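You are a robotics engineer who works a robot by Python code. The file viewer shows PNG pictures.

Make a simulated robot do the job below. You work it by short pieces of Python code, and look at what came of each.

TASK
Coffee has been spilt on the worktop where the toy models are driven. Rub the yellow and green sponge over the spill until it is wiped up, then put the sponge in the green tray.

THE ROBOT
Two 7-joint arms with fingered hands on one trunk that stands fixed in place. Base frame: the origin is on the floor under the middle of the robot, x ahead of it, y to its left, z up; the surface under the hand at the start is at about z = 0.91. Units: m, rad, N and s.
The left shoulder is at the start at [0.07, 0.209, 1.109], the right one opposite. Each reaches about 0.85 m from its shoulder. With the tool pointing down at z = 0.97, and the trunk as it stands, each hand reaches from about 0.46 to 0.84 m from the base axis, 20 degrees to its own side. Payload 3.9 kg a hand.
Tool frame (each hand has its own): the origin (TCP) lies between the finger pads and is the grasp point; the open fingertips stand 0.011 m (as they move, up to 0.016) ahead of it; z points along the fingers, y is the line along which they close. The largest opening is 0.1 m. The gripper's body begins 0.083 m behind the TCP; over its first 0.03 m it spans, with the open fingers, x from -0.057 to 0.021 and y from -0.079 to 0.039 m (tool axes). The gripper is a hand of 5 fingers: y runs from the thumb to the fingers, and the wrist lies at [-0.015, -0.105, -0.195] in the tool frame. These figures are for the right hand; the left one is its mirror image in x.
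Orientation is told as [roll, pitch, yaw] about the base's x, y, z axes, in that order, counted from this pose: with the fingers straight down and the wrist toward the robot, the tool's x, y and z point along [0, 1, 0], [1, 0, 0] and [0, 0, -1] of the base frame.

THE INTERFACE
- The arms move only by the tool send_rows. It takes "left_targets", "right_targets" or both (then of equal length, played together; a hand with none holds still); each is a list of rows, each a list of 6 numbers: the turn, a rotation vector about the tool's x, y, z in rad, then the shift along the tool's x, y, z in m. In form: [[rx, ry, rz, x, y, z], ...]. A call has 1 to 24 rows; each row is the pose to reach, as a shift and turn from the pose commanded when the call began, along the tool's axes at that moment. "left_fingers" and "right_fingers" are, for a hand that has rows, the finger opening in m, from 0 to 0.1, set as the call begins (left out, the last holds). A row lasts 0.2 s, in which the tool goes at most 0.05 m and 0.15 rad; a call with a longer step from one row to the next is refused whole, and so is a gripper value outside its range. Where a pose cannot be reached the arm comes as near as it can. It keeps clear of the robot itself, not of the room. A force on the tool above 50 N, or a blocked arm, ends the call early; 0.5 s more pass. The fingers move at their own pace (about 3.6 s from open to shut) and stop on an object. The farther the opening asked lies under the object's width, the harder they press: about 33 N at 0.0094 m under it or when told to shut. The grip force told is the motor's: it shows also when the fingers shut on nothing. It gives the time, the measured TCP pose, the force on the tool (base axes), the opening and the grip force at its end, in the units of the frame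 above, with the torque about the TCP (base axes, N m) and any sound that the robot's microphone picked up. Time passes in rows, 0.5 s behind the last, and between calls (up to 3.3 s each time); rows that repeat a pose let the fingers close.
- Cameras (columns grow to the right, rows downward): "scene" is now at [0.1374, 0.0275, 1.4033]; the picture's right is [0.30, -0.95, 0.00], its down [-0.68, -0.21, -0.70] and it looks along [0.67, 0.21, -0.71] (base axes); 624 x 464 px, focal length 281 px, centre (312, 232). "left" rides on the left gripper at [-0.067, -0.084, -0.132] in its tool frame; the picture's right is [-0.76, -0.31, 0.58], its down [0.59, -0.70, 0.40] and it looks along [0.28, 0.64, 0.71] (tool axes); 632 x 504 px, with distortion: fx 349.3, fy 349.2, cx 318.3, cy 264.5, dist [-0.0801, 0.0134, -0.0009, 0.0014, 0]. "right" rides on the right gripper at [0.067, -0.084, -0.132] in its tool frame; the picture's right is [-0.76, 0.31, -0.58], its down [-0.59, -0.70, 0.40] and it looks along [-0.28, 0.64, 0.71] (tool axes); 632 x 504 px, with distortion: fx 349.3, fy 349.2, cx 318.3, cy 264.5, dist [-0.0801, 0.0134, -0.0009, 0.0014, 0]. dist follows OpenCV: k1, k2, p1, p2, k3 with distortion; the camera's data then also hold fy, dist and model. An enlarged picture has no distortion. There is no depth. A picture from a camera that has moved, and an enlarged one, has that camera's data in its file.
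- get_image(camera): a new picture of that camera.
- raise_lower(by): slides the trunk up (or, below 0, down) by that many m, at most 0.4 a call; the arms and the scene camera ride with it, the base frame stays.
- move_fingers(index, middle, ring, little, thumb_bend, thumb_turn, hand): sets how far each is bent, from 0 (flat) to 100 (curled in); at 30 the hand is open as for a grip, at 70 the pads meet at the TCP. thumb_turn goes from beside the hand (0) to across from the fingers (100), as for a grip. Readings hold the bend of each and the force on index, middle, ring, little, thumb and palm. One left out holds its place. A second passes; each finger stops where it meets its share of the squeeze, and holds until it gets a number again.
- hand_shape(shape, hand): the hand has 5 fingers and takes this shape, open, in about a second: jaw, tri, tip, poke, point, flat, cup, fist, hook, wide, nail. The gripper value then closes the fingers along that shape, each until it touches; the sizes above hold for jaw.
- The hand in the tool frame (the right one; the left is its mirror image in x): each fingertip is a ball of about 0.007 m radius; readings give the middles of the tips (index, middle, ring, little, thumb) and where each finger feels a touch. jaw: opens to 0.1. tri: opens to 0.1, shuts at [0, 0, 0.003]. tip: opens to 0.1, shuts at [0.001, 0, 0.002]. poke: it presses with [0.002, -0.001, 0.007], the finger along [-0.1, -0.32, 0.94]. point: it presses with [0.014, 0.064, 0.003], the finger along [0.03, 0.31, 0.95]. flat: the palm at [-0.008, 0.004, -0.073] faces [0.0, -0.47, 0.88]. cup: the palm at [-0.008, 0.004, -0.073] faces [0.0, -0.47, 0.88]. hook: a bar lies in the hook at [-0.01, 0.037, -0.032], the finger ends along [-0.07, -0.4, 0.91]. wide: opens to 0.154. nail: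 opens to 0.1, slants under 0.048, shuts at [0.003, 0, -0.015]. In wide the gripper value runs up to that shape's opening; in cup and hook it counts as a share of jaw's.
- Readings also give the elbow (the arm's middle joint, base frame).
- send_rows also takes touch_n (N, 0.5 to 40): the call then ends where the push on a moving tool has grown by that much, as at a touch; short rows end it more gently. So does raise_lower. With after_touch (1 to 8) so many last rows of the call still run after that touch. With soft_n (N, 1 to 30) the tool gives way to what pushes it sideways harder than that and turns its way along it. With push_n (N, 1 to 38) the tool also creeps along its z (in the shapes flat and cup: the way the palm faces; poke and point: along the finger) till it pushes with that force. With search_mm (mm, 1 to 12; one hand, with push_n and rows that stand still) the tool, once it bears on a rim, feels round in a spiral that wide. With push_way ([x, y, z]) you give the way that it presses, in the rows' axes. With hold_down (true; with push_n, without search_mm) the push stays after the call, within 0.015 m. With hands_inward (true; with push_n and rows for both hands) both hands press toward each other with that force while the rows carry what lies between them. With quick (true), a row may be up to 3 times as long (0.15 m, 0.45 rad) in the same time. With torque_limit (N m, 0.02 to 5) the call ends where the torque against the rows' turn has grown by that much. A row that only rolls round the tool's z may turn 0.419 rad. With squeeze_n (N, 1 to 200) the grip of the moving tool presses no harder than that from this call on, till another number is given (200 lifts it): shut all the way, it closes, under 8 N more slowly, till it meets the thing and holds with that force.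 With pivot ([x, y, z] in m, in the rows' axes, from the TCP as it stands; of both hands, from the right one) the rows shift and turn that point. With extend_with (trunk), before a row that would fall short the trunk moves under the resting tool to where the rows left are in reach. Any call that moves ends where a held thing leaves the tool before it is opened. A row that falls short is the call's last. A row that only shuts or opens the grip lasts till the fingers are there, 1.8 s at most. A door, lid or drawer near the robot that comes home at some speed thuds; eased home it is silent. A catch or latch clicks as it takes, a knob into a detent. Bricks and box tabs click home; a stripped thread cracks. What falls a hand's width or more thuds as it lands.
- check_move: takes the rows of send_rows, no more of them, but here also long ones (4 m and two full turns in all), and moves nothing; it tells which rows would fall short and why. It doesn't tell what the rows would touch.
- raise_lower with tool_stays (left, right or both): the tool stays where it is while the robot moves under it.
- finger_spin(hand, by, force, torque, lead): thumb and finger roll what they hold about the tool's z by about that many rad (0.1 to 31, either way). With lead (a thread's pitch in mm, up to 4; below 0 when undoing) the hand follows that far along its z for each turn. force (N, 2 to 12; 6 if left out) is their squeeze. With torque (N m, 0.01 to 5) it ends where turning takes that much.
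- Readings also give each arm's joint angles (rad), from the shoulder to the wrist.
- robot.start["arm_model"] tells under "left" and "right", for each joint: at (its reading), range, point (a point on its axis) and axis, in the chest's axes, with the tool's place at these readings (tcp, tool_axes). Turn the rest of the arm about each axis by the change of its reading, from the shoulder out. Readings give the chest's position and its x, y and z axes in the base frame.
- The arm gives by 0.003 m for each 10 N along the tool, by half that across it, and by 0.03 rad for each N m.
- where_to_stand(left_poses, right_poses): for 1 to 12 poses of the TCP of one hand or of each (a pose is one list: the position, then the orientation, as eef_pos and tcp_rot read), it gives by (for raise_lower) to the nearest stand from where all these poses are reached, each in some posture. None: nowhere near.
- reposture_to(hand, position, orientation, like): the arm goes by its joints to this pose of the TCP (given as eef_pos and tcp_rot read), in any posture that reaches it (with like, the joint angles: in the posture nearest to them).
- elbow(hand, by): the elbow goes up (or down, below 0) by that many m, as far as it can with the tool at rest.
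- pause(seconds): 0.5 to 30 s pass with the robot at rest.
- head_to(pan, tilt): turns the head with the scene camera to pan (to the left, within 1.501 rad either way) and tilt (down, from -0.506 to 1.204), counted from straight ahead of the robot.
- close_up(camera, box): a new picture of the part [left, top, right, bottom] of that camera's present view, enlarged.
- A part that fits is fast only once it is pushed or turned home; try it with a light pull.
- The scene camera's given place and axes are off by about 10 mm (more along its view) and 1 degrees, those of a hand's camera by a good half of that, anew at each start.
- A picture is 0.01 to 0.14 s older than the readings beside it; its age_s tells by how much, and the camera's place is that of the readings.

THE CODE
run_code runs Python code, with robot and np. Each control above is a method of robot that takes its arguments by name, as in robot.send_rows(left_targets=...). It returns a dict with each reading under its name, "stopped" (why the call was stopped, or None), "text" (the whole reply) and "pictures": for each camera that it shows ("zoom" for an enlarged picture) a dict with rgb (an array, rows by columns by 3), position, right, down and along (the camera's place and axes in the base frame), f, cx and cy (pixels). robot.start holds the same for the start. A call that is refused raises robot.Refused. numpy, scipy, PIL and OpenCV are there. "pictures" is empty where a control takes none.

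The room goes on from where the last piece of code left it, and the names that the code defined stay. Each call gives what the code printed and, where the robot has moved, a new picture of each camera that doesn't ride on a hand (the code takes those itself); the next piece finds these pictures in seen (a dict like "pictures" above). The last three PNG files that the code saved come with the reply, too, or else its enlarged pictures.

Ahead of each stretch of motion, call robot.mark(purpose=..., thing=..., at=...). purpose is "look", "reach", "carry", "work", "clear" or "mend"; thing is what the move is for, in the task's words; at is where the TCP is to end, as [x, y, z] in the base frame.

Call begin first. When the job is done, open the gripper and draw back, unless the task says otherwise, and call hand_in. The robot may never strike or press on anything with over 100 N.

Request:
begin()

```text
The code runs in /workdir/runs/start0.
time_s: 0.0
left_eef_pos: [0.4386, 0.3499, 1.1463]
left_tcp_rot: [0.002, -0.002, 0.337]
left_force: [1.3, -0.7, -0.7]
left_moment: [0.0, 0.02, -0.01]
left_opening: 0.1
left_finger_force: 0.2
left_shape: jaw
left_bend: [30.0, 30.0, 30.0, 30.0, 30.0, 98.0]
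left_finger forces: [0.0, 0.1, 0.1, 0.1, 0.0, 0.1]
left_fingertips: [[-0.0061, 0.0555, 0.0], [0.0116, 0.0577, 0.0036], [0.028, 0.0581, 0.0006], [0.0431, 0.0534, -0.0212], [-0.0007, -0.0574, 0.0033]]
left_joint angles: [2.96, 1.45, 0.873, 2.072, 0.791, 2.103, -3.009]
left_elbow: [0.0994, 0.4939, 1.1626]
right_eef_pos: [0.5252, -0.0001, 1.1544]
right_tcp_rot: [0.0, 0.0, 0.338]
right_force: [0.4, -1.0, 0.1]
right_moment: [-0.02, 0.0, 0.0]
right_opening: 0.1
right_finger_force: 0.2
right_shape: jaw
right_bend: [30.0, 30.0, 30.0, 30.0, 30.0, 98.0]
right_finger forces: [0.0, 0.1, 0.1, 0.0, 0.1, 0.0]
right_fingertips: [[0.006, 0.0554, 0.0], [-0.011, 0.0572, 0.0039], [-0.0272, 0.0571, -0.0011], [-0.0432, 0.0534, -0.0205], [-0.0006, -0.0575, 0.0025]]
right_joint angles: [2.527, 0.496, 1.131, 1.682, 1.592, 1.299, -2.738]
right_elbow: [0.2343, -0.3232, 1.3202]
trunk travel left (down, up): [-0.751, 0.089]
chest position: [-0.0007, -0.0005, 1.1087]
chest axes: [[1.0, 0.0, 0.0], [0.0, 1.0, 0.0], [0.0, 0.0, 1.0]]
head pan, tilt: [0.305, 0.791]
at 0 s; pictures: scene
```

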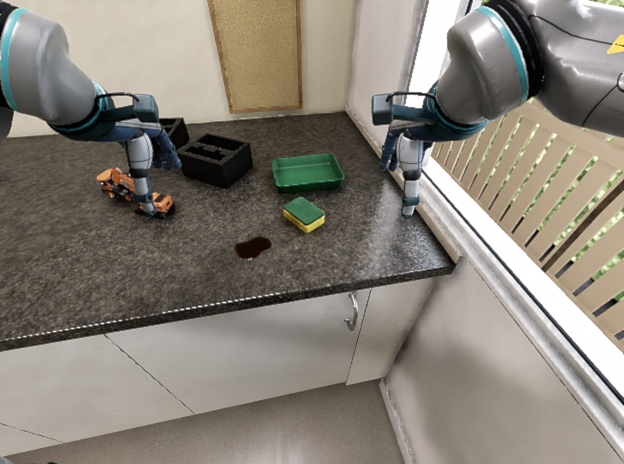

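```python
from PIL import Image
import json
s=robot.start
print({k:(v if k not in('pictures','text') else None) for k,v in s.items()})
p=s['pictures']['scene']
print({k:v for k,v in p.items() if k!='rgb'})
z=robot.close_up(camera='scene',box=[210,130,370,280])
zp=z['pictures']['zoom']; print({k:v for k,v in zp.items() if k!='rgb'}, zp['rgb'].shape)
Image.fromarray(zp['rgb']).save('z0.png')
L=robot.get_image(camera='left')['pictures']['left']; R=robot.get_image(camera='right')['pictures']['right']
Image.fromarray(L['rgb']).save('l0.png');Image.fromarray(R['rgb']).save('r0.png')
print({k:v for k,v in L.items() if k!='rgb'});print({k:v for k,v in R.items() if k!='rgb'})
```

```text
{'stopped': None, 'text': None, 'time_s': 0.0, 'left_eef_pos': [0.4386, 0.3499, 1.1463], 'left_tcp_rot': [0.002, -0.002, 0.337], 'left_force': [1.3, -0.7, -0.7], 'left_moment': [0.0, 0.02, -0.01], 'left_opening': 0.1, 'left_finger_force': 0.2, 'left_shape': 'jaw', 'left_bend': [30.0, 30.0, 30.0, 30.0, 30.0, 98.0], 'left_finger forces': [0.0, 0.1, 0.1, 0.1, 0.0, 0.1], 'left_fingertips': [[-0.0061, 0.0555, 0.0], [0.0116, 0.0577, 0.0036], [0.028, 0.0581, 0.0006], [0.0431, 0.0534, -0.0212], [-0.0007, -0.0574, 0.0033]], 'left_joint angles': [2.96, 1.45, 0.873, 2.072, 0.791, 2.103, -3.009], 'left_elbow': [0.0994, 0.4939, 1.1626], 'right_eef_pos': [0.5252, -0.0001, 1.1544], 'right_tcp_rot': [0.0, 0.0, 0.338], 'right_force': [0.4, -1.0, 0.1], 'right_moment': [-0.02, 0.0, 0.0], 'right_opening': 0.1, 'right_finger_force': 0.2, 'right_shape': 'jaw', 'right_bend': [30.0, 30.0, 30.0, 30.0, 30.0, 98.0], 'right_finger forces': [0.0, 0.1, 0.1, 0.0, 0.1, 0.0], 'right_fingertips': [[0.006, 0.0554, 0.0], [-0.011, 0.0572, 0.0039], [-0.0272, 0.0571, -0.0011], [-0.0432, 0.0534, -0.0205], [-0.0006, -0.0575, 0.0025]],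 'right_joint angles': [2.527, 0.496, 1.131, 1.682, 1.592, 1.299, -2.738], 'right_elbow': [0.2343, -0.3232, 1.3202], 'trunk travel left (down, up)': [-0.751, 0.089], 'chest position': [-0.0007, -0.0005, 1.1087], 'chest axes': [[1.0, 0.0, 0.0], [0.0, 1.0, 0.0], [0.0, 0.0, 1.0]], 'head pan, tilt': [0.305, 0.791], 'pictures': None, 'arm_model': {'left': {'at': [2.96008, 1.45037, 0.87179, 2.07136, 0.79029, 2.10312, -3.00842], 'range': [[-1.15192, 2.96706], [-0.40143, 2.56563], [-2.56563, 2.56563], [0.03491, 2.51327], [-2.86234, 2.86234], [-2.86234, 2.86234], [-3.00197, 3.00197]], 'point': [[0.07, 0.1395, 0.0], [0.07, 0.2087, 0.0], [0.0719, 0.2945, 0.0102], [0.0991, 0.492, 0.0528], [0.1823, 0.4565, 0.1184], [0.3347, 0.3289, 0.2323], [0.3659, 0.3399, 0.1884]], 'axis': [[0.0, -1.0, 0.0], [-0.9836, 0.0, 0.1805], [-0.0217, -0.9928, -0.1181], [0.6376, 0.0773, -0.7665], [-0.6652, 0.5571, -0.4971], [-0.482, 0.7403, 0.4685], [-0.5679, -0.1995, 0.7986]], 'slides': [False, False, False, False, False, False, False], 'tcp': [0.4389, 0.3496, 0.0374], 'tool_axes': [[-0.3316, 0.9434, -0.0001], [0.9434, 0.3316, 0.0001], [0.0001, 0.0, -1.0]]}, 'right': {'at': [2.52793, 0.4955, 1.13132, 1.68215, 1.59157, 1.29887, -2.7386], 'range': [[-1.15192, 2.96706], [-0.40143, 2.56563], [-2.56563, 2.56563], [0.03491, 2.51327], [-2.86234, 2.86234], [-2.86234, 2.86234], [-3.00197, 3.00197]], 'point': [[0.07, -0.1395, 0.0], [0.07, -0.2088, 0.0], [0.1138, -0.2499, 0.0622], [0.2336, -0.3221, 0.2104], [0.3083, -0.2426, 0.2348], [0.431, -0.0492, 0.2408], [0.4622, -0.0382, 0.1969]], 'axis': [[0.0, -1.0, 0.0], [0.8176, 0.0, -0.5758], [0.5065, -0.4755, 0.7192], [-0.6234, 0.3743, 0.6865], [0.5356, 0.844, 0.0263], [-0.2364, 0.7614, -0.6036], [0.5675, 0.1998, -0.7988]], 'slides': [False, False, False, False, False, False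, False], 'tcp': [0.5252, -0.0001, 0.0459], 'tool_axes': [[-0.3317, 0.9434, 0.0003], [0.9434, 0.3317, -0.0002], [-0.0003, 0.0002, -1.0]]}}}
{'position': array([0.1374, 0.0275, 1.4033]), 'right': array([ 0.3007, -0.9537,  0.    ]), 'down': array([-0.6782, -0.2138, -0.7031]), 'along': array([ 0.6705,  0.2114, -0.7111]), 'f': 280.6, 'cx': 312.0, 'cy': 232.0, 'age_s': 0.126}
{'position': array([0.1374, 0.0275, 1.4033]), 'right': array([ 0.3007, -0.9537,  0.    ]), 'down': array([-0.6782, -0.2138, -0.7031]), 'along': array([ 0.6705,  0.2114, -0.7111]), 'f': 868.1, 'cx': 380.1, 'cy': 315.5, 'age_s': 0.126} (464, 624, 3)
{'position': array([0.3821, 0.2596, 1.2769]), 'right': array([-0.0394, -0.8166, -0.5758]), 'down': array([-0.858 ,  0.3229, -0.3993]), 'along': array([ 0.5121,  0.4783, -0.7134]), 'f': 349.3, 'cx': 318.3, 'cy': 264.5, 'fy': 349.2, 'dist': array([-0.0801,  0.0134, -0.0009,  0.0014,  0.    ]), 'model': 'radial', 'age_s': 0.123}
{'position': array([0.4228, 0.0356, 1.2877]), 'right': array([ 0.5406, -0.6122,  0.5771]), 'down': array([-0.4678, -0.7889, -0.3986]), 'along': array([ 0.6992, -0.0544, -0.7128]), 'f': 349.3, 'cx': 318.3, 'cy': 264.5, 'fy': 349.2, 'dist': array([-0.0801,  0.0134, -0.0009,  0.0014,  0.    ]), 'model': 'radial', 'age_s': 0.105}
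at 0 s; pictures: z0.png, l0.png, r0.png
```

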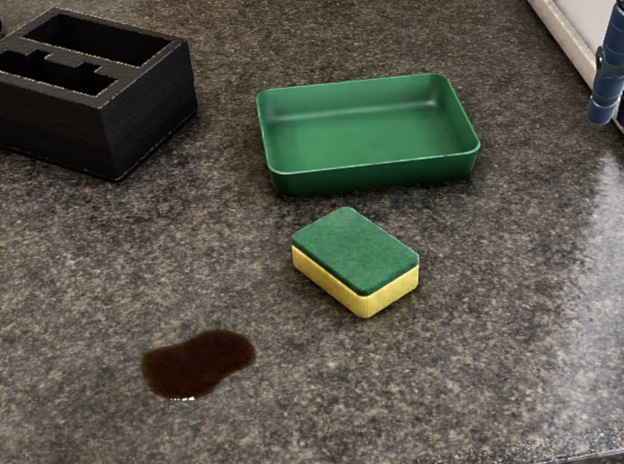

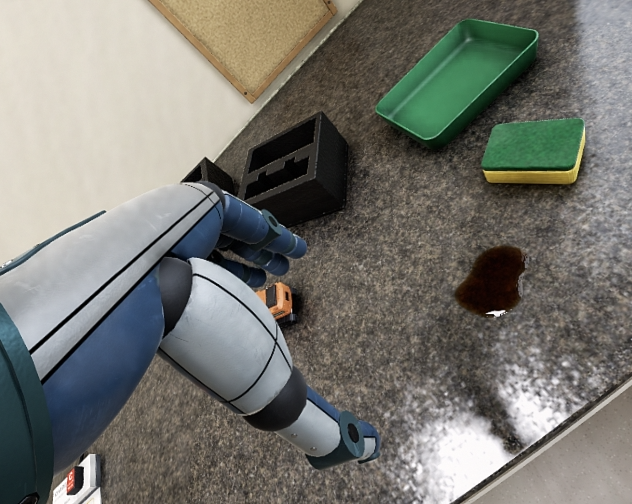

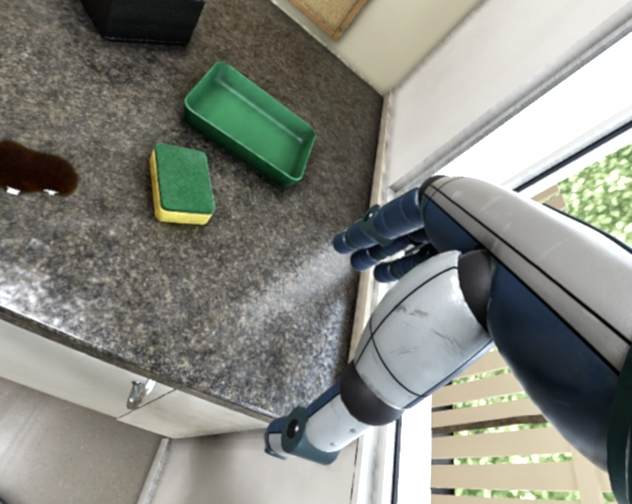

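```python
import cv2
S0=p; L0=L; R0=R
def ray(c,u,v):
    if 'dist' in c and c['dist'] is not None:
        K=np.array([[c['f'],0,c['cx']],[0,c.get('fy',c['f']),c['cy']],[0,0,1]])
        x,y=cv2.undistortPoints(np.array([[[u,v]]],float),K,np.array(c['dist']))[0,0]
    else:
        x,y=(u-c['cx'])/c['f'],(v-c['cy'])/c['f']
    d=np.array(c['along'])+x*np.array(c['right'])+y*np.array(c['down'])
    return np.array(c['position']),d/np.linalg.norm(d)
def onz(c,u,v,z):
    o,d=ray(c,u,v); return o+d*(z-o[2])/d[2]
def tri(*obs):
    A=np.zeros((3,3));b=np.zeros(3);rs=[]
    for c,u,v in obs:
        o,d=ray(c,u,v);M=np.eye(3)-np.outer(d,d);A+=M;b+=M@o;rs.append((o,M))
    P=np.linalg.solve(A,b)
    return P,[float(np.linalg.norm(M@(P-o))) for o,M in rs]
def proj(c,P):
    d=np.array(P)-np.array(c['position'])
    x,y=d@c['right']/(d@c['along']),d@c['down']/(d@c['along'])
    if 'dist' in c:
        k1,k2,p1,p2,k3=c['dist'];r=x*x+y*y
        x,y=x*(1+k1*r+k2*r*r)+2*p1*x*y+p2*(r+2*x*x),y*(1+k1*r+k2*r*r)+p1*(r+2*y*y)+2*p2*x*y
    return c['cx']+c['f']*x,c['cy']+c['f']*y
def zoom(cam,box,name):
    c=robot.close_up(camera=cam,box=box)['pictures']['zoom']; Image.fromarray(c['rgb']).save(name); return c
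Zs=zoom('scene',[270,186,340,238],'zs.png')
Zl=zoom('left',[465,95,605,206],'zl.png')
Zr=zoom('right',[115,130,255,241],'zr.png')
```

```text
at 0 s; pictures: zs.png, zl.png, zr.png
```

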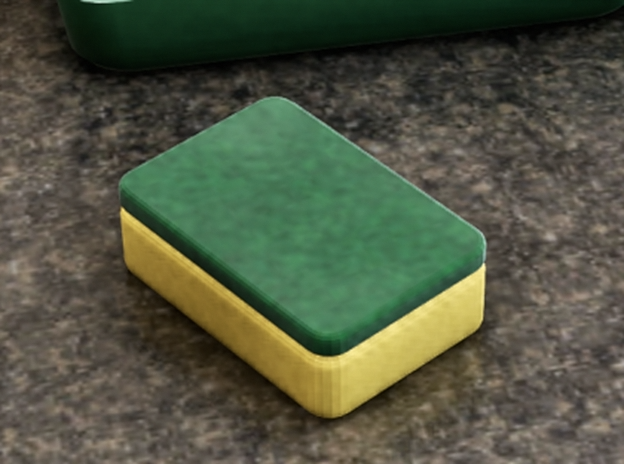

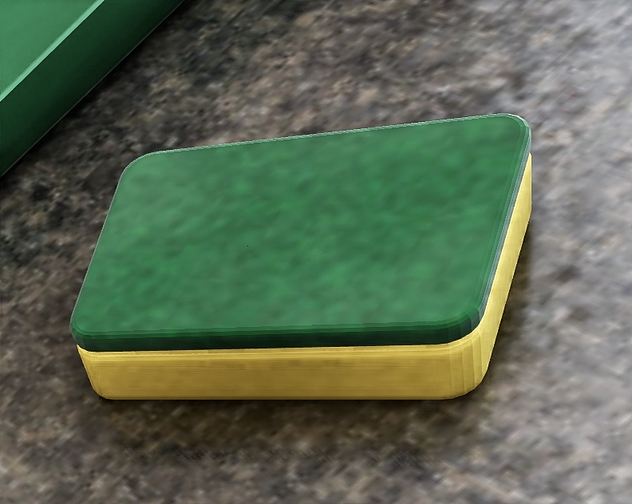

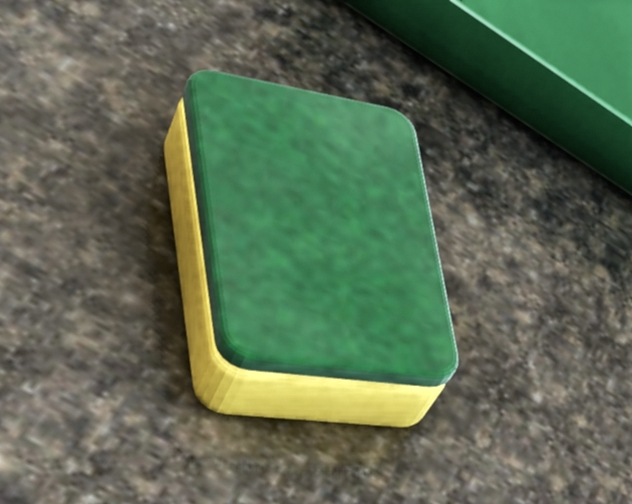

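```python
np.set_printoptions(precision=4,suppress=True)
cs=[((328,345),(473,322),(225,364)),((110,183),(63,333),(190,65)),((273,89),(133,157),(412,109)),((497,243),(535,108),(463,379))]
C=[]
for a,b,c in cs:
    P,e=tri((Zs,*a),(Zl,*b),(Zr,*c));C.append(P);print(P,e, tri((Zl,*b),(Zr,*c))[0])
C=np.array(C);print(C.mean(0))
for i in range(4):
    d=C[(i+1)%4]-C[i];print(np.linalg.norm(d),np.degrees(np.arctan2(d[1],d[0])))
print('bottom A',tri((Zs,331,419),(Zl,472,396),(Zr,207,409)))
print('top A',tri((Zs,328,335),(Zl,465,315),(Zr,231,355)))
Ss=zoom('scene',[218,221,288,273],'zs.png')
Sl=zoom('left',[422,226,562,337],'zl.png')
Sr=zoom('right',[0,110,140,221],'zr.png')
```

```text
[0.6316 0.1829 0.916 ] [0.015381628170585544, 0.008103236416722073, 0.007657998664788548] [0.6357 0.1768 0.9194]
[0.6812 0.2678 0.9167] [0.01726864637343308, 0.009310066309950087, 0.008535985369099252] [0.6839 0.2602 0.9232]
[0.7311 0.2327 0.9226] [0.01664029061050925, 0.00678916673232415, 0.01072236669317675] [0.7375 0.2265 0.9239]
[0.6864 0.1493 0.9188] [0.01521426560484618, 0.0064277811234779245, 0.009233597894015467] [0.692  0.1436 0.9206]
[0.6826 0.2082 0.9185]
0.09824792604438023 59.698843840517306
0.061331485286477354 -35.08501410970086
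0.09468789927730135 -118.18906985355494
0.06438920647680824 148.46012384301105
bottom A (array([0.6348, 0.1839, 0.8831]), [0.015232635340104309, 0.007609615188353019, 0.008440540640930633])
top A (array([0.6337, 0.1838, 0.9177]), [0.01512696781421355, 0.007855752824967142, 0.007654199007655565])
at 0 s; pictures: zs.png, zl.png, zr.png
```

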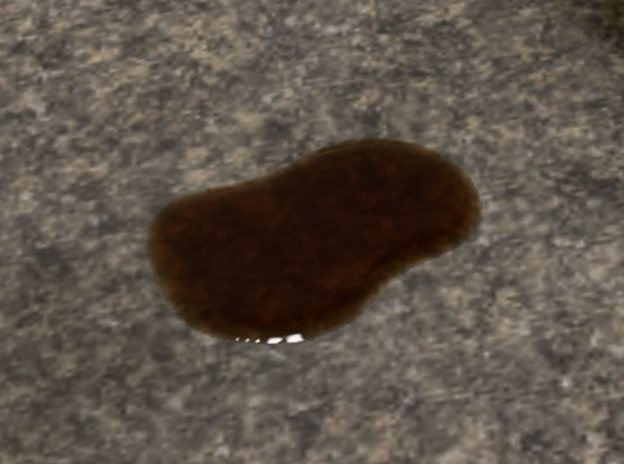

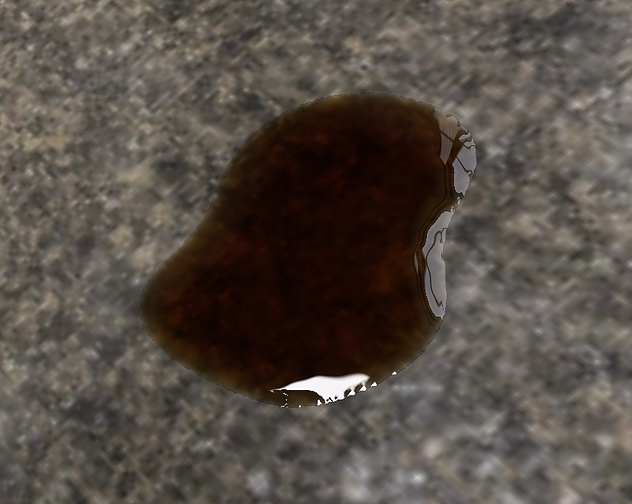

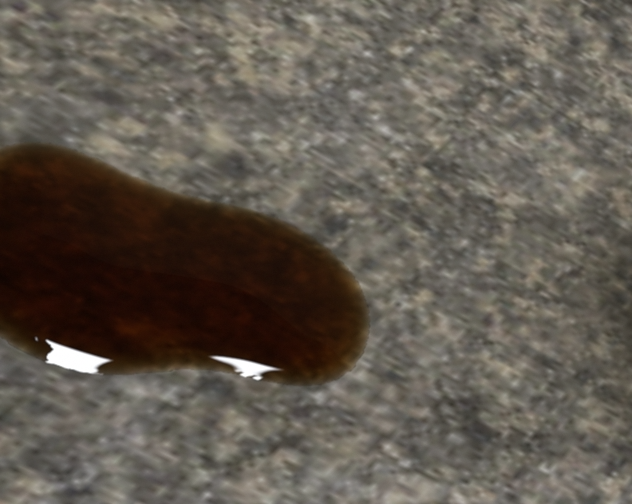

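```python
for zt in (0.92,0.93,0.94):
    print(zt)
    for k,c in enumerate((Zs,Zl,Zr)):
        Q=np.array([onz(c,*q[k],zt) for q in cs]);print(Q.mean(0),[round(float(np.linalg.norm(Q[(i+1)%4]-Q[i])),4) for i in range(4)],np.degrees(np.arctan2(*(Q[1]+Q[2]-Q[0]-Q[3])[1::-1])))
def topview(c,z,x0=0.35,x1=1.0,y0=-0.1,y1=0.7,res=0.001):
    xs=np.arange(x1,x0,-res);ys=np.arange(y1,y0,-res)
    X,Y=np.meshgrid(xs,ys,indexing='ij');P=np.stack([X,Y,np.full_like(X,z)],-1)
    u,v=proj(c,P)
    d=(P-c['position'])@c['along']
    u[d<0.05]=-1
    return cv2.remap(c['rgb'],u.astype(np.float32),v.astype(np.float32),cv2.INTER_LINEAR)
def grid(im,x1=1.0,y1=0.7,res=0.001,step=0.1):
    im=im.copy()
    for x in np.arange(0,1.5,step):
        r=int(round((x1-x)/res))
        if 0<=r<im.shape[0]: cv2.line(im,(0,r),(im.shape[1],r),(0,255,255),1);cv2.putText(im,'%.2f'%x,(2,r-2),0,0.4,(255,255,0))
    for y in np.arange(-1,1.5,step):
        r=int(round((y1-y)/res))
        if 0<=r<im.shape[1]: cv2.line(im,(r,0),(r,im.shape[0]),(0,255,255),1);cv2.putText(im,'%.2f'%y,(r+2,12),0,0.4,(255,255,0))
    return im
for n,c in (('ts',S0),('tl',L0),('tr',R0)):
    Image.fromarray(grid(topview(c,0.90))).save(n+'.png')
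```

```text
0.92
[0.6652 0.2169 0.92  ] [0.096, 0.0655, 0.0986, 0.0648] 60.674796473761624
[0.687  0.2016 0.92  ] [0.0971, 0.0622, 0.0949, 0.0644] 59.65234884162762
[0.6905 0.2034 0.92  ] [0.1007, 0.066, 0.0992, 0.0674] 59.26807814478168
0.93
[0.6543 0.213  0.93  ] [0.0941, 0.0641, 0.0966, 0.0634] 60.67479647376168
[0.6785 0.2032 0.93  ] [0.0943, 0.0605, 0.0922, 0.0626] 59.65234884162756
[0.6833 0.1989 0.93  ] [0.098, 0.0642, 0.0965, 0.0656] 59.26807814478171
0.94
[0.6434 0.2091 0.94  ] [0.0921, 0.0628, 0.0945, 0.0621] 60.674796473761674
[0.67   0.2049 0.94  ] [0.0916, 0.0588, 0.0896, 0.0608] 59.65234884162748
[0.676  0.1943 0.94  ] [0.0953, 0.0624, 0.0938, 0.0637] 59.26807814478171
at 0 s; pictures: ts.png, tl.png, tr.png
```

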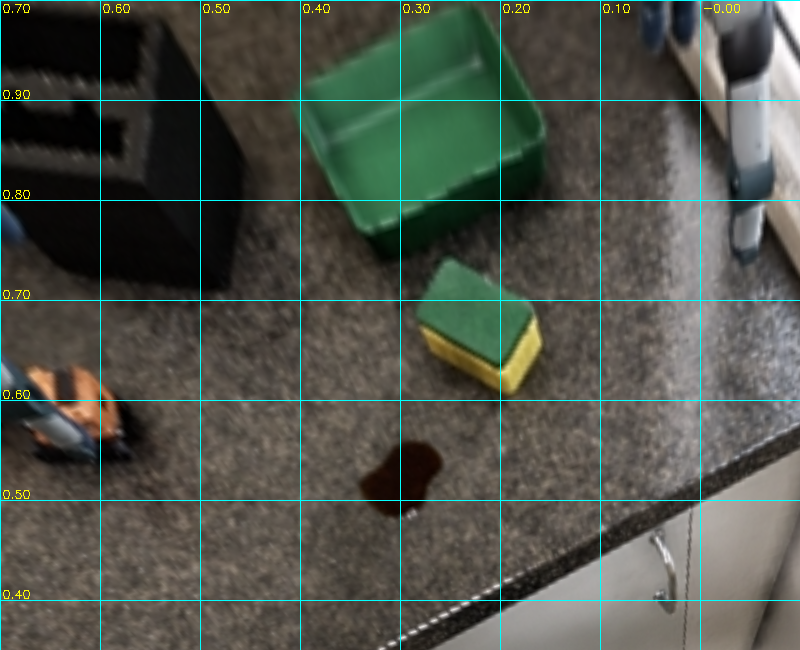

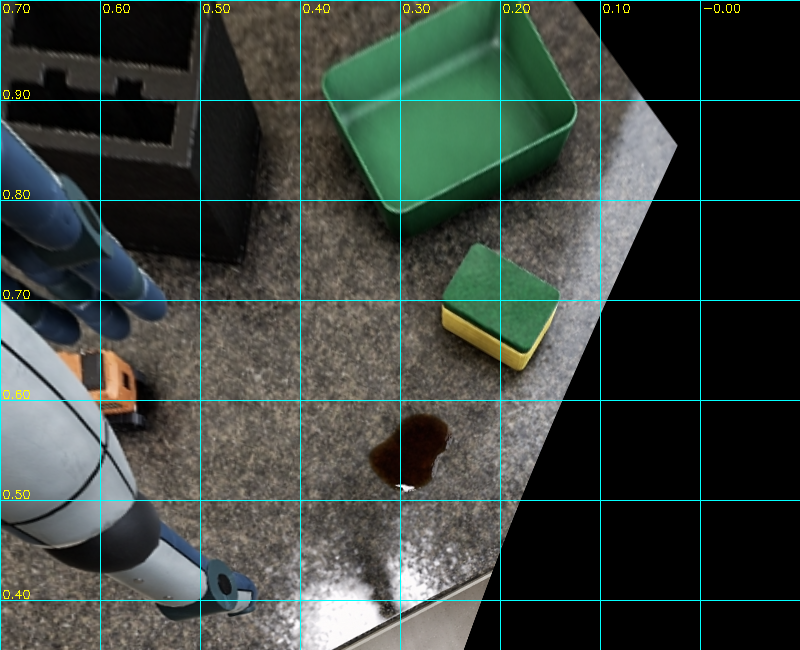

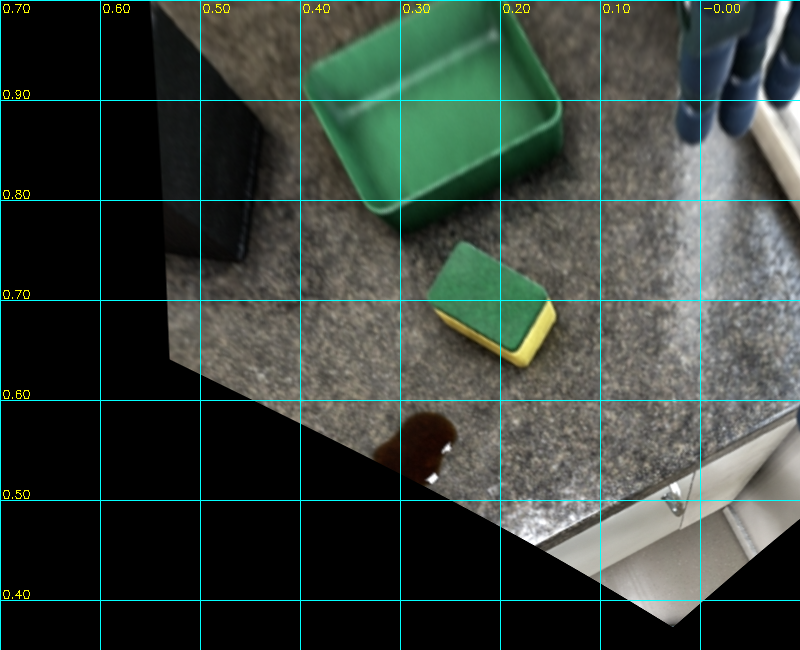

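```python
from scipy.spatial.transform import Rotation as Rot
R00=np.array([[0,1,0],[1,0,0],[0,0,-1.]]).T
def Rof(rpy): return Rot.from_euler('xyz',rpy).as_matrix()@R00
def rpyof(R): return Rot.from_matrix(R@R00.T).as_euler('xyz')
def tips(st,h): return np.array(st[h+'_eef_pos'])+np.array(st[h+'_fingertips'])@Rof(st[h+'_tcp_rot']).T
def marktips(c,st,hs,name):
    im=c['rgb'].copy()
    for h in hs:
        for t in tips(st,h):
            u,v=proj(c,t);r=c['f']*0.007/((t-c['position'])@c['along'])
            cv2.circle(im,(int(u),int(v)),int(r),(255,0,0),1);cv2.circle(im,(int(u),int(v)),1,(255,0,0),1)
            print(h,round(u,1),round(v,1),round(r,1))
    Image.fromarray(im).save(name)
F1=zoom('scene',[110,140,220,222],'a.png');marktips(F1,s,['left'],'a.png')
F2=zoom('scene',[350,140,460,222],'b.png');marktips(F2,s,['right'],'b.png')
marktips(L0,s,['left'],'c.png')
```

```text
left 457.6 94.0 22.6
left 405.8 101.4 22.4
left 349.7 92.9 22.5
left 267.7 36.7 23.4
left 323.4 331.8 26.8
right 242.4 110.6 23.7
right 294.8 118.0 23.4
right 352.9 102.3 23.6
right 429.1 47.9 24.4
right 374.0 360.8 28.3
left 295.1 247.3 12.3
left 275.9 265.3 11.8
left 253.0 278.7 11.6
left 208.9 285.8 12.4
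left 368.8 457.2 18.7
at 0 s; pictures: a.png, b.png, c.png
```

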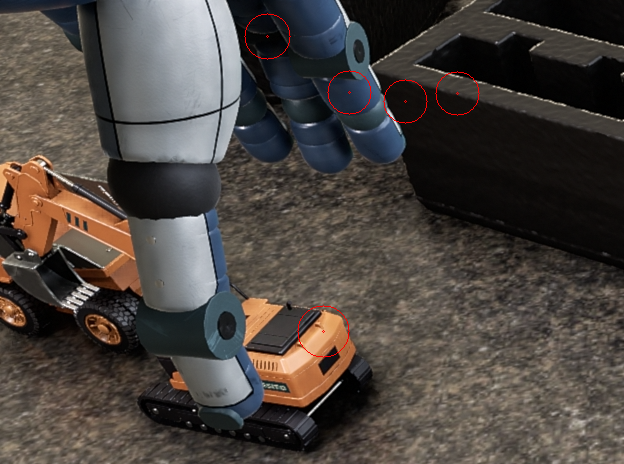

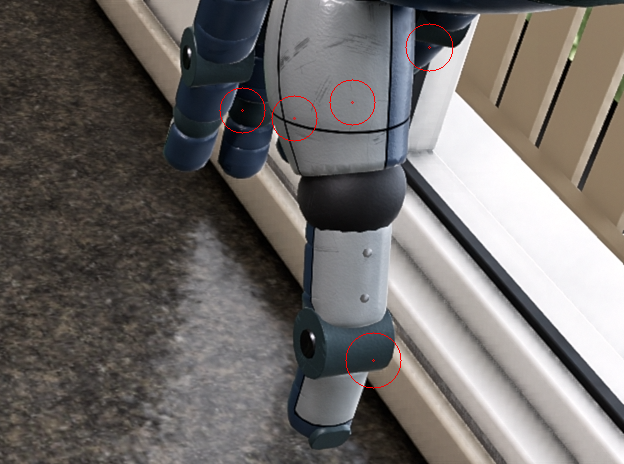

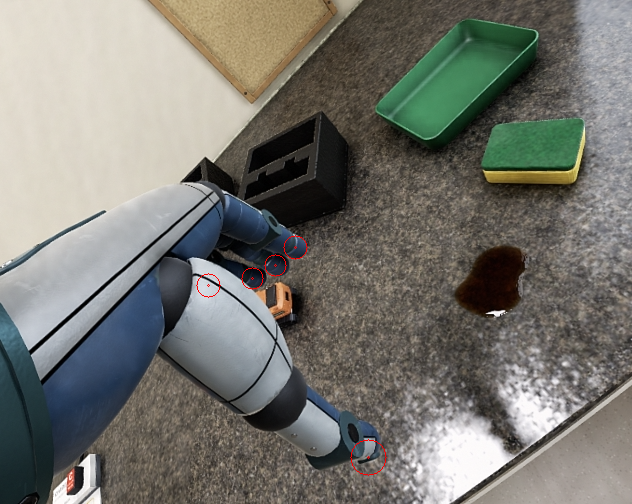

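```python
F3=zoom('left',[170,220,510,490],'a.png');marktips(F3,s,['left'],'a.png')
F4=zoom('right',[150,215,490,485],'b.png');marktips(F4,s,['right'],'b.png')
```

```text
left 234.4 51.3 21.6
left 200.5 83.0 20.7
left 159.8 106.8 20.4
left 80.8 119.5 21.9
left 366.4 430.4 32.9
right 352.6 63.4 21.3
right 383.6 94.7 20.4
right 427.2 116.8 20.3
right 502.0 131.5 21.5
right 229.1 437.7 32.3
at 0 s; pictures: a.png, b.png
```

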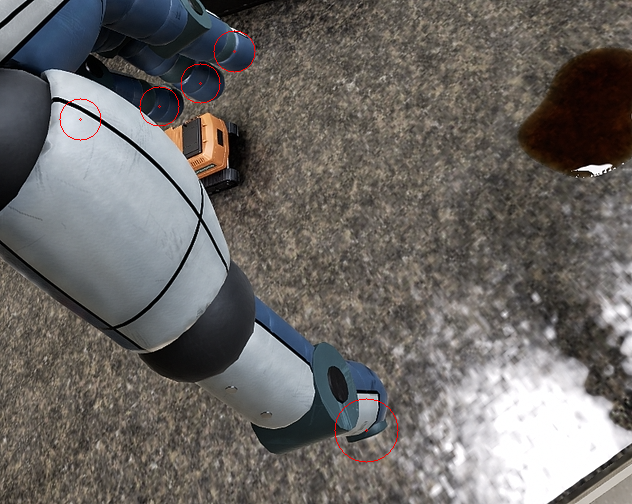

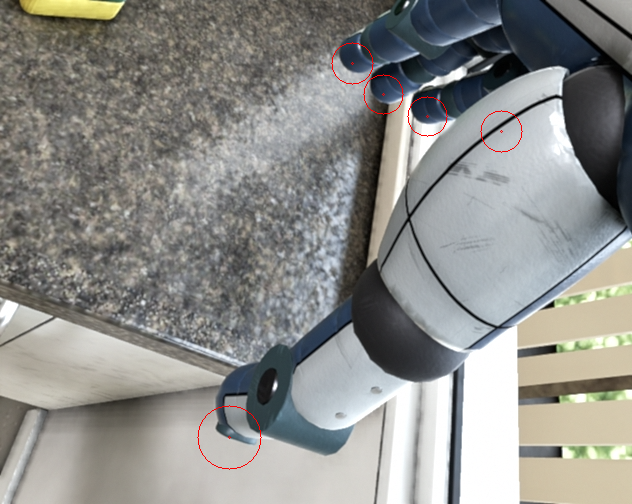

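```python
Ts=zoom('scene',[263,140,353,207],'zs.png')
Tl=zoom('left',[365,5,555,156],'zl.png')
Tr=zoom('right',[160,50,340,194],'zr.png')
```

```text
at 0 s; pictures: zs.png, zl.png, zr.png
```

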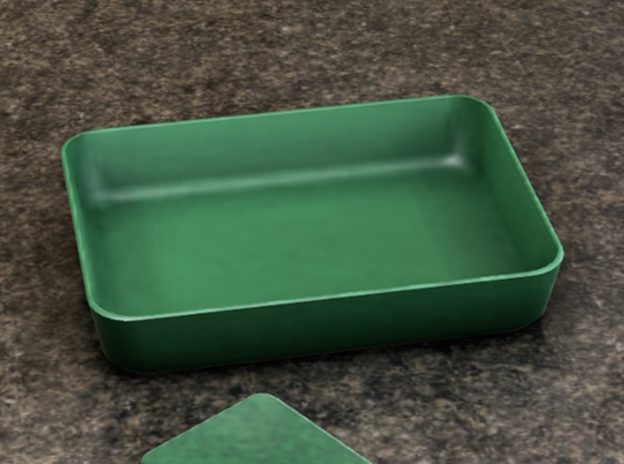

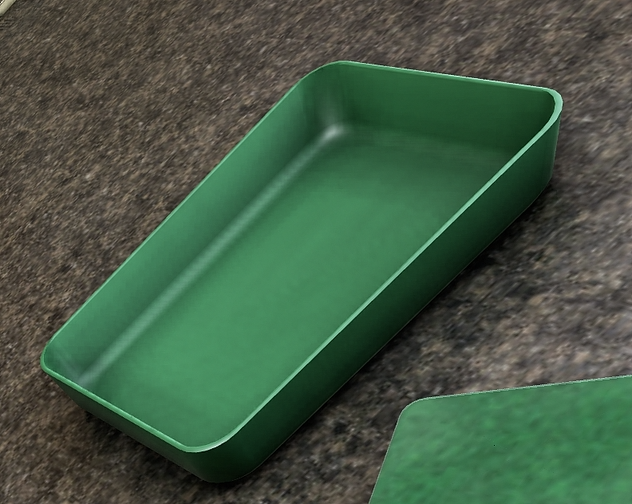

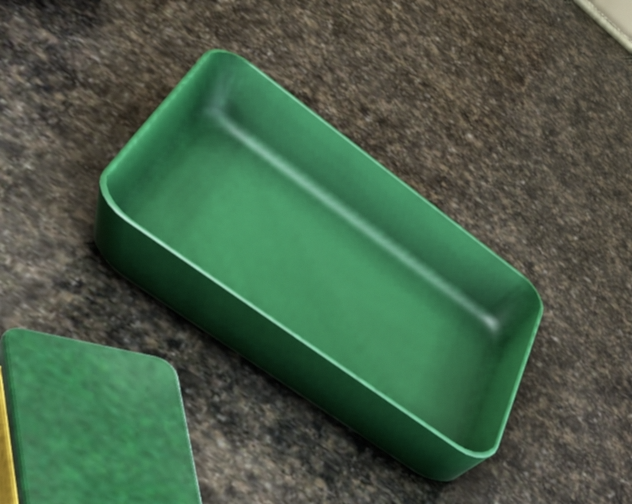

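```python
from scipy.optimize import least_squares
ct=[((95,323),(206,461),(91,195)),((58,134),(33,364),(216,37)),((483,93),(324,58),(548,294)),((573,269),(578,92),(489,468))]
def adj(c,e):
    c=dict(c);Rr=Rot.from_rotvec(e[3:6]).as_matrix()
    c['position']=np.array(c['position'])+e[:3]
    for k in('right','down','along'): c[k]=Rr@np.array(c[k])
    return c
tl,tr=tips(s,'left'),tips(s,'right')
known=[(0,F1,tl[0],(381,141),5),(0,F1,tl[1],(327,150),5),(0,F1,tl[2],(268,139),5),(0,F1,tl[4],(233,403),10),
(0,F2,tr[0],(187,149),5),(0,F2,tr[1],(241,156),5),(0,F2,tr[4],(320,422),10),
(1,F3,tl[0],(237,52),4),(1,F3,tl[1],(204,83),4),(1,F3,tl[2],(164,106),4),(2,F4,tr[0],(355,58),4),(2,F4,tr[1],(386,88),4),(2,F4,tr[2],(428,109),4)]
def rect(q,sg):
    cx,cy,z,a,l,w=q;u=np.array([np.cos(a),np.sin(a),0]);v=np.array([np.sin(a),-np.cos(a),0])
    return np.array([np.array([cx,cy,z])+i*l/2*u+j*w/2*v for i,j in sg])
sgS=[(-1,-1),(1,-1),(1,1),(-1,1)];sgT=[(1,-1),(1,1),(-1,1),(-1,-1)]
def res(x,matches=()):
    E=x[:18].reshape(3,6);r=[]
    r+=list(E[0,:3]/0.012)+list(E[0,3:]/0.0175)
    for k in(1,2): r+=list(E[k,:3]/0.005)+list(E[k,3:]/0.01)
    for k,c,P,uv,sg in known: r+=list((np.array(proj(adj(c,E[k]),P))-uv)/sg)
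    for q,sg,cams,obs in((x[18:24],sgS,(Zs,Zl,Zr),cs),(x[24:30],sgT,(Ts,Tl,Tr),ct)):
        Q=rect(q,sg)
        for k in range(3):
            c=adj(cams[k],E[k])
            for i in range(4): r+=list((np.array(proj(c,Q[i]))-obs[i][k])/3)
    for (k1,c1,uv1,k2,c2,uv2) in matches:
        r+=list((onz(adj(c1,E[k1]),*uv1,x[30])-onz(adj(c2,E[k2]),*uv2,x[30]))[:2]/0.001)
    r.append((x[30]-0.91)/0.03)
    return np.array(r)
x0=np.r_[np.zeros(18),0.685,0.2,0.925,1.04,0.095,0.065,0.86,0.25,0.94,2.0,0.2,0.14,0.9]
o=least_squares(res,x0);x=o.x;print(x[:18].reshape(3,6),x[18:24],x[24:30],o.cost)
E=x[:18].reshape(3,6)
print(tri((adj(Zs,E[0]),331,419),(adj(Zl,E[1]),472,396),(adj(Zr,E[2]),207,409)))
zt=x[20]-0.033
tv=[cv2.cvtColor(topview(adj(c,E[k]),zt),cv2.COLOR_RGB2GRAY).astype(np.float32) for k,c in enumerate((zp,L0,R0))]
tv=[cv2.GaussianBlur(t,(0,0),1.2)-cv2.GaussianBlur(t,(0,0),6) for t in tv]
M=[];cams=(zp,L0,R0)
for k1,k2 in((0,1),(0,2),(1,2)):
    for r_ in range(40,600,40):
        for c_ in range(200,760,40):
            T=tv[k1][r_-20:r_+20,c_-20:c_+20];W=tv[k2][r_-30:r_+30,c_-30:c_+30]
            if T.std()<1.5 or np.abs(T).max()>22: continue
            P1=np.array([1-r_*.001,.7-c_*.001,zt]);uv1=proj(adj(cams[k1],E[k1]),P1)
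            if not(0<=uv1[0]<624 and 0<=uv1[1]<464): continue
            col=cams[k1]['rgb'][int(uv1[1]),int(uv1[0])].astype(int)
            if col[1]>col[0]+12 or col.sum()<110: continue
            m=cv2.matchTemplate(W,T,cv2.TM_CCOEFF_NORMED);_,mx,_,loc=cv2.minMaxLoc(m)
            if mx>0.65:
                P2=P1-np.array([loc[1]-10,loc[0]-10,0])*.001
                M.append((k1,cams[k1],uv1,k2,cams[k2],proj(adj(cams[k2],E[k2]),P2)))
print(len(M))
o=least_squares(res,x,args=(M,),loss='soft_l1');x=o.x;print(x[:18].reshape(3,6),x[18:24],x[24:30],x[30],o.cost)
print(np.sqrt(np.diag(np.linalg.inv(o.jac.T@o.jac)))[18:])
E=x[:18].reshape(3,6)
```

```text
[[ 0.0182 -0.0025  0.0058 -0.0061  0.0011 -0.0216]
 [-0.0037 -0.0023  0.0033  0.0017 -0.0064 -0.0002]
 [-0.0008  0.0004 -0.0003  0.0027  0.0031 -0.0108]] [0.6867 0.1998 0.9242 1.0304 0.0972 0.0651] [0.8741 0.2487 0.9247 2.059  0.2053 0.1501] 13.450980225169069
(array([0.6363, 0.1757, 0.8925]), [0.0006051497842499057, 0.0011679832573670717, 0.0006131198128329045])
6
[[ 0.0192 -0.0045  0.0044 -0.0026  0.     -0.0186]
 [-0.0026 -0.0013  0.003  -0.0014 -0.0046  0.0017]
 [-0.0029  0.0003  0.0005  0.0024  0.     -0.0094]] [0.6864 0.2006 0.925  1.0318 0.0971 0.0651] [0.8735 0.2499 0.9254 2.0609 0.205  0.15  ] 0.8910686022684261 13.097759405103188
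[0.0057 0.0019 0.0059 0.0073 0.0013 0.001  0.0092 0.0031 0.0068 0.0063
 0.0031 0.0029 0.0073]
at 0 s; pictures: none, as the robot has not moved
```

```python
ZT=x[30]
def spill_outline(c,z):
    im=cv2.GaussianBlur(c['rgb'],(0,0),2).astype(float)
    m=((im[...,2]<0.5*im[...,0]+3)&(im.sum(-1)<170)).astype(np.uint8)
    cn=max(cv2.findContours(m,cv2.RETR_EXTERNAL,cv2.CHAIN_APPROX_NONE)[0],key=cv2.contourArea)[::8,0]
    return np.array([onz(c,*q,z) for q in cn])
for k,c in((0,Ss),(1,Sl)):
    O=spill_outline(adj(c,E[k]),ZT);print(O.min(0),O.max(0),cv2.minAreaRect((O[:,:2]*1000).astype(np.float32)))
def rel(p0,Ra,p,Rb): return list(Rot.from_matrix(Ra.T@Rb).as_rotvec())+list(Ra.T@(np.array(p)-p0))
st=s
def chk(poses,h='left'):
    p0=np.array(st[h+'_eef_pos']);Ra=Rof(st[h+'_tcp_rot'])
    r=robot.check_move(**{h+'_targets':[[float(v) for v in rel(p0,Ra,q[:3],Rof(q[3:]))] for q in poses]});print(r['text']);return r
base=[[0.683,0.194,1.0,0,0,-0.54],[0.683,0.194,0.913,0,0,-0.54],[0.65,0.22,0.96,0,0,-0.4],[0.56,0.28,0.913,0,0,-0.3],[0.5,0.31,0.913,0,0,-0.3],[0.62,0.25,0.913,0,0,-0.3],[0.7,0.26,1.0,0,0,0]]
chk(base+[[0.85,0.27,0.98,0,-0.3,0.4],[0.85,0.27,0.925,0,-0.3,0.4]])
for pt in(-0.2,-0.25,-0.3,-0.35,-0.4,-0.5):
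    print(pt,robot.where_to_stand(left_poses=[[0.85,0.27,0.925,0,pt,0.4]])['text'])
```

```text
[0.5148 0.2487 0.8911] [0.5936 0.3338 0.8911] ((553.6837768554688, 287.2844543457031), (63.14100646972656, 87.285400390625), 44.75074768066406)
[0.5133 0.2481 0.8911] [0.5921 0.3318 0.8911] ((552.0714111328125, 285.1888732910156), (63.68812561035156, 87.21064758300781), 44.21690368652344)
left hand would fall short: row 1, 2, 3, 4, 5 (row 1: joint 7 at its end (1 is at the shoulder); short by 0.13 m and 0.349 rad; the last pose is in reach with the trunk moved by -0.05 m; with extend_with the robot looks for a place from which the rows are in reach)
left fingertips at the last pose, as now bent (base frame): [[0.901, 0.285, 0.941], [0.897, 0.301, 0.938], [0.89, 0.317, 0.942], [0.875, 0.327, 0.961], [0.8, 0.248, 0.905]]
-0.2 by: None
-0.25 by: None
-0.3 by: None
-0.35 by: None
-0.4 by: None
-0.5 by: None
at 0 s; pictures: scene
```

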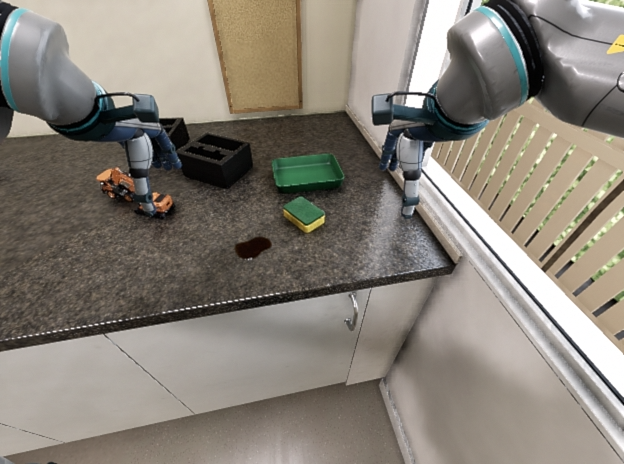

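```python
AM=s['arm_model'];CH=np.array(s['chest position'])
def fk(h,q,ch=None,full=False):
    ch=CH if ch is None else ch
    m=AM[h];Rr=np.eye(3);t=np.zeros(3);pts=[];axs=[]
    for i in range(7):
        a=np.array(m['axis'][i]);a=a/np.linalg.norm(a);pp=np.array(m['point'][i])
        pts.append(Rr@pp+t+ch);axs.append(Rr@a)
        Ri=cv2.Rodrigues(a*(q[i]-m['at'][i]))[0]
        t=t+Rr@(pp-Ri@pp);Rr=Rr@Ri
    P=Rr@np.array(m['tcp'])+t+ch;Rt=Rr@np.array(m['tool_axes']).T
    return (P,Rt,np.array(pts),np.array(axs)) if full else (P,Rt)
def ik(h,pos,Rt,q0,ch=None,w=0.0,marg=0.02):
    rg=np.array(AM[h]['range']);lo,hi=rg[:,0]+marg,rg[:,1]-marg
    q0=np.clip(q0,lo+1e-4,hi-1e-4)
    def f(q):
        P,Rq=fk(h,q,ch);return np.r_[P-pos,0.2*cv2.Rodrigues(Rq@Rt.T)[0].ravel(),w*(q-q0)]
    def J(q):
        P,Rq,pts,axs=fk(h,q,ch,True);return np.vstack([np.cross(axs,P-pts).T,0.2*axs.T,w*np.eye(7)])
    o=least_squares(f,q0,J,bounds=(lo,hi),max_nfev=60);return o.x,np.linalg.norm(o.fun[:6])
rng=np.random.default_rng(0)
def iks(h,pose,n=25,ch=None):
    rg=np.array(AM[h]['range']);out=[]
    for i in range(n):
        q0=np.array(AM[h]['at']) if i==0 else rng.uniform(rg[:,0],rg[:,1])
        out.append(ik(h,np.array(pose[:3]),Rof(pose[3:]),q0,ch))
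    return out
np.set_printoptions(precision=3,suppress=True,linewidth=160)
for h in('left','right'):
  for pose in([0.683,0.194,0.913,0,0,-0.54],[0.55,0.285,0.913,0,0,0.3],[0.85,0.27,0.925,0,-0.3,0.4]):
    o_=iks(h,pose,16);print(h,pose,'best',min(e for q,e in o_))
    for q,e in o_:
        if e<1e-3: print('   ',q,fk(h,q,full=True)[2][3])
```

```text
left [0.683, 0.194, 0.913, 0, 0, -0.54] best 1.4528234440330215e-14
    [ 1.034 -0.374 -2.469  1.302 -0.949  2.003  1.546] [0.317 0.12  0.988]
    [-1.132  2.459 -2.283  1.302  1.945  0.743  2.771] [0.293 0.373 1.192]
    [ 1.937  0.725  0.988  1.302 -0.92  -0.805  0.078] [0.292 0.381 1.176]
    [ 1.748  0.788  1.295  1.302 -1.115 -0.952  0.181] [0.291 0.392 1.14 ]
    [ 2.259 -0.057 -0.221  1.302 -2.315  0.752  1.618] [0.31  0.198 1.269]
    [ 2.268  0.272  0.17   1.302  0.368 -0.553 -0.755] [0.302 0.281 1.265]
    [ 1.001 -0.331 -2.542  1.302 -2.685 -2.02  -0.215] [0.316 0.13  0.979]
    [ 2.258  0.32   0.23   1.302  0.222 -0.545 -0.664] [0.301 0.292 1.261]
    [2.079 0.628 0.725 1.302 2.118 0.68  2.718] [0.294 0.362 1.208]
    [1.926 0.73  1.006 1.302 1.782 0.814 2.804] [0.292 0.382 1.174]
    [1.349 0.778 1.913 1.302 1.062 1.247 2.732] [0.291 0.391 1.069]
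    [2.229 0.409 0.349 1.302 2.808 0.55  2.375] [0.299 0.313 1.251]
    [2.224 0.423 0.369 1.302 2.765 0.554 2.401] [0.298 0.317 1.249]
left [0.55, 0.285, 0.913, 0, 0, 0.3] best 4.965068306494546e-16
    [ 2.537  1.018  0.451  2.038  0.918  1.071 -2.086] [0.184 0.447 1.227]
    [ 2.161  1.222  0.914  2.037  0.716  1.322 -2.278] [0.18  0.471 1.161]
    [-1.129  1.889 -2.059  2.037 -1.692 -1.377  1.598] [0.179 0.474 1.145]
    [ 2.695  0.025 -0.164  2.037 -1.138 -0.058  1.309] [0.22  0.22  1.356]
    [ 2.715  0.559  0.091  2.038  1.255  0.597 -1.787] [0.198 0.359 1.32 ]
    [ 0.737  1.126  2.511  2.037  0.242  1.795 -2.739] [0.181 0.461 1.021]
    [ 1.764  1.28   1.357  2.037 -1.705 -1.452  1.588] [0.179 0.476 1.124]
    [ 0.731  1.123  2.518  2.037  0.238  1.799 -2.743] [0.181 0.46  1.02 ]
    [ 0.959  1.217  2.247  2.037 -1.751 -1.686  1.548] [0.179 0.47  1.054]
    [ 2.596  0.94   0.361  2.037 -1.636 -0.987  1.639] [0.186 0.435 1.247]
    [ 1.584  1.286  1.554  2.037  0.556  1.5   -2.432] [0.179 0.476 1.11 ]
    [ 0.895  1.197  2.321  2.037 -1.758 -1.713  1.542] [0.18  0.469 1.046]
    [ 2.693  0.014 -0.169  2.037 -1.042 -0.048  1.215] [0.221 0.217 1.356]
    [ 0.776  1.148  2.463  2.037 -1.773 -1.772  1.529] [0.181 0.463 1.028]
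    [ 0.711  1.11   2.544  2.037  0.221  1.813 -2.759] [0.181 0.459 1.016]
left [0.85, 0.27, 0.925, 0, -0.3, 0.4] best 0.0018171467369667352
right [0.683, 0.194, 0.913, 0, 0, -0.54] best 0.044730778327786734
right [0.55, 0.285, 0.913, 0, 0, 0.3] best 0.0007477902810493867
    [ 1.568 -0.381  1.571  0.889  0.595  1.447 -2.486] [ 0.326 -0.074  1.108]
    [ 1.568 -0.381  1.571  0.889  0.595  1.447 -2.486] [ 0.326 -0.074  1.108]
    [ 1.568 -0.381  1.571  0.889 -1.714 -1.447  1.488] [ 0.326 -0.074  1.108]
    [ 1.568 -0.381  1.571  0.889 -1.714 -1.447  1.488] [ 0.326 -0.074  1.108]
    [ 1.568 -0.381  1.571  0.889 -1.714 -1.447  1.488] [ 0.326 -0.074  1.108]
    [ 1.568 -0.381  1.571  0.889  0.595  1.447 -2.486] [ 0.326 -0.074  1.108]
    [ 1.568 -0.381  1.571  0.889 -1.714 -1.447  1.488] [ 0.326 -0.074  1.108]
    [ 1.568 -0.381  1.571  0.889  0.595  1.447 -2.486] [ 0.326 -0.074  1.108]
right [0.85, 0.27, 0.925, 0, -0.3, 0.4] best 0.11269331274069037
at 0 s; pictures: none, as the robot has not moved
```

```python
for pose in([0.85,0.27,0.925,0,-0.35,0.3],[0.85,0.27,0.925,0,-0.3,0.25],[0.84,0.27,0.925,0,-0.3,0.3],[0.84,0.27,0.925,0,-0.4,0.3],[0.84,0.27,0.925,0,-0.5,0.3],[0.84,0.27,0.925,0,-0.6,0.3],[0.82,0.27,0.925,0,-0.3,0.3],[0.80,0.27,0.925,0,-0.3,0.3],[0.78,0.27,0.925,0,0,0.3],[0.76,0.27,0.925,0,0,0.3]):
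    q,e=ik('left',np.array(pose[:3]),Rof(pose[3:]),np.array([2.268,0.272,0.17,1.302,0.368,-0.553,-0.755]))
    print(pose,q,round(e,4),robot.where_to_stand(left_poses=[pose])['text'])
qs=np.array(AM['left']['at'])
pre=[0.675,0.2,1.0,0,0,-0.54]
sol=[q for q,e in iks('left',pre,60) if e<1e-4]
out=[]
for q in sol:
    Ps=[fk('left',qs+(q-qs)*t) for t in np.linspace(0,1,21)]
    ln=sum(np.linalg.norm(Ps[i+1][0]-Ps[i][0]) for i in range(20));rt=sum(Rot.from_matrix(Ps[i+1][1]@Ps[i][1].T).magnitude() for i in range(20))
    out.append((ln,rt,q))
for ln,rt,q in sorted(out,key=lambda a:a[0])[:20]: print(round(ln,3),round(rt,2),q)
```

```text
[0.85, 0.27, 0.925, 0, -0.35, 0.3] [ 1.728 -0.129 -0.667  0.512  0.545 -0.401  0.402] 0.0 by: None
[0.85, 0.27, 0.925, 0, -0.3, 0.25] [ 1.694 -0.034 -0.505  0.358  0.44  -0.517  0.382] 0.0 by: None
[0.84, 0.27, 0.925, 0, -0.3, 0.3] [ 1.789 -0.108 -0.524  0.569  0.405 -0.426  0.418] 0.0 by: None
[0.84, 0.27, 0.925, 0, -0.4, 0.3] [ 1.766 -0.263 -0.828  0.751  1.033 -0.267  0.007] 0.0 by: None
[0.84, 0.27, 0.925, 0, -0.5, 0.3] [ 1.932  0.05   0.019  0.866  1.21   0.303 -1.277] 0.0 by: 0.0
[0.84, 0.27, 0.925, 0, -0.6, 0.3] [ 1.93   0.134  0.179  0.942  0.672  0.478 -1.006] 0.0 by: -0.1
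[0.82, 0.27, 0.925, 0, -0.3, 0.3] [ 1.914 -0.166 -0.486  0.825  0.453 -0.293  0.275] 0.0 by: 0.0
[0.8, 0.27, 0.925, 0, -0.3, 0.3] [ 2.009 -0.194 -0.441  1.005  0.503 -0.197  0.144] 0.0 by: 0.0
[0.78, 0.27, 0.925, 0, 0, 0.3] [ 1.952 -0.032 -0.285  0.701  0.346 -0.746  0.41 ] 0.0 by: None
[0.76, 0.27, 0.925, 0, 0, 0.3] [ 2.067 -0.047 -0.252  0.912  0.289 -0.632  0.372] 0.0 by: 0.0
0.342 5.54 [2.41  0.386 0.296 1.304 2.81  0.729 2.347]
0.343 5.54 [2.405 0.4   0.316 1.304 2.773 0.731 2.368]
0.344 5.54 [2.398 0.419 0.342 1.304 2.724 0.735 2.395]
0.346 5.54 [2.387 0.446 0.38  1.304 2.653 0.743 2.434]
0.351 5.54 [2.356 0.507 0.472 1.304 2.49  0.768 2.516]
0.366 5.55 [2.274 0.614 0.666 1.304 2.195 0.841 2.639]
0.397 5.57 [2.015 0.774 1.134 1.304 1.683 1.055 2.752]
0.409 5.58 [1.856 0.81  1.384 1.304 1.474 1.172 2.753]
0.424 5.6 [1.611 0.81  1.76  1.304 1.19  1.35  2.711]
0.428 5.61 [1.56  0.802 1.839 1.304 1.13  1.389 2.696]
0.433 5.61 [1.493 0.786 1.944 1.304 1.049 1.442 2.673]
0.433 5.62 [1.484 0.783 1.958 1.304 1.038 1.45  2.67 ]
0.437 1.26 [ 2.338 -0.267 -0.519  1.304  1.541 -1.099 -0.996]
0.446 5.63 [1.36  0.735 2.163 1.304 0.87  1.56  2.611]
0.449 1.22 [ 2.305 -0.318 -0.598  1.304  1.646 -1.159 -0.995]
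0.458 5.65 [1.278 0.687 2.309 1.304 0.74  1.645 2.556]
0.459 5.65 [1.274 0.684 2.317 1.304 0.732 1.65  2.553]
0.459 5.65 [1.272 0.682 2.32  1.304 0.729 1.652 2.552]
0.499 1.81 [ 2.447  0.121 -0.028  1.304  0.705 -0.778 -0.781]
0.509 1.86 [ 2.447  0.147  0.001  1.304  0.643 -0.766 -0.752]
at 0 s; pictures: scene
```

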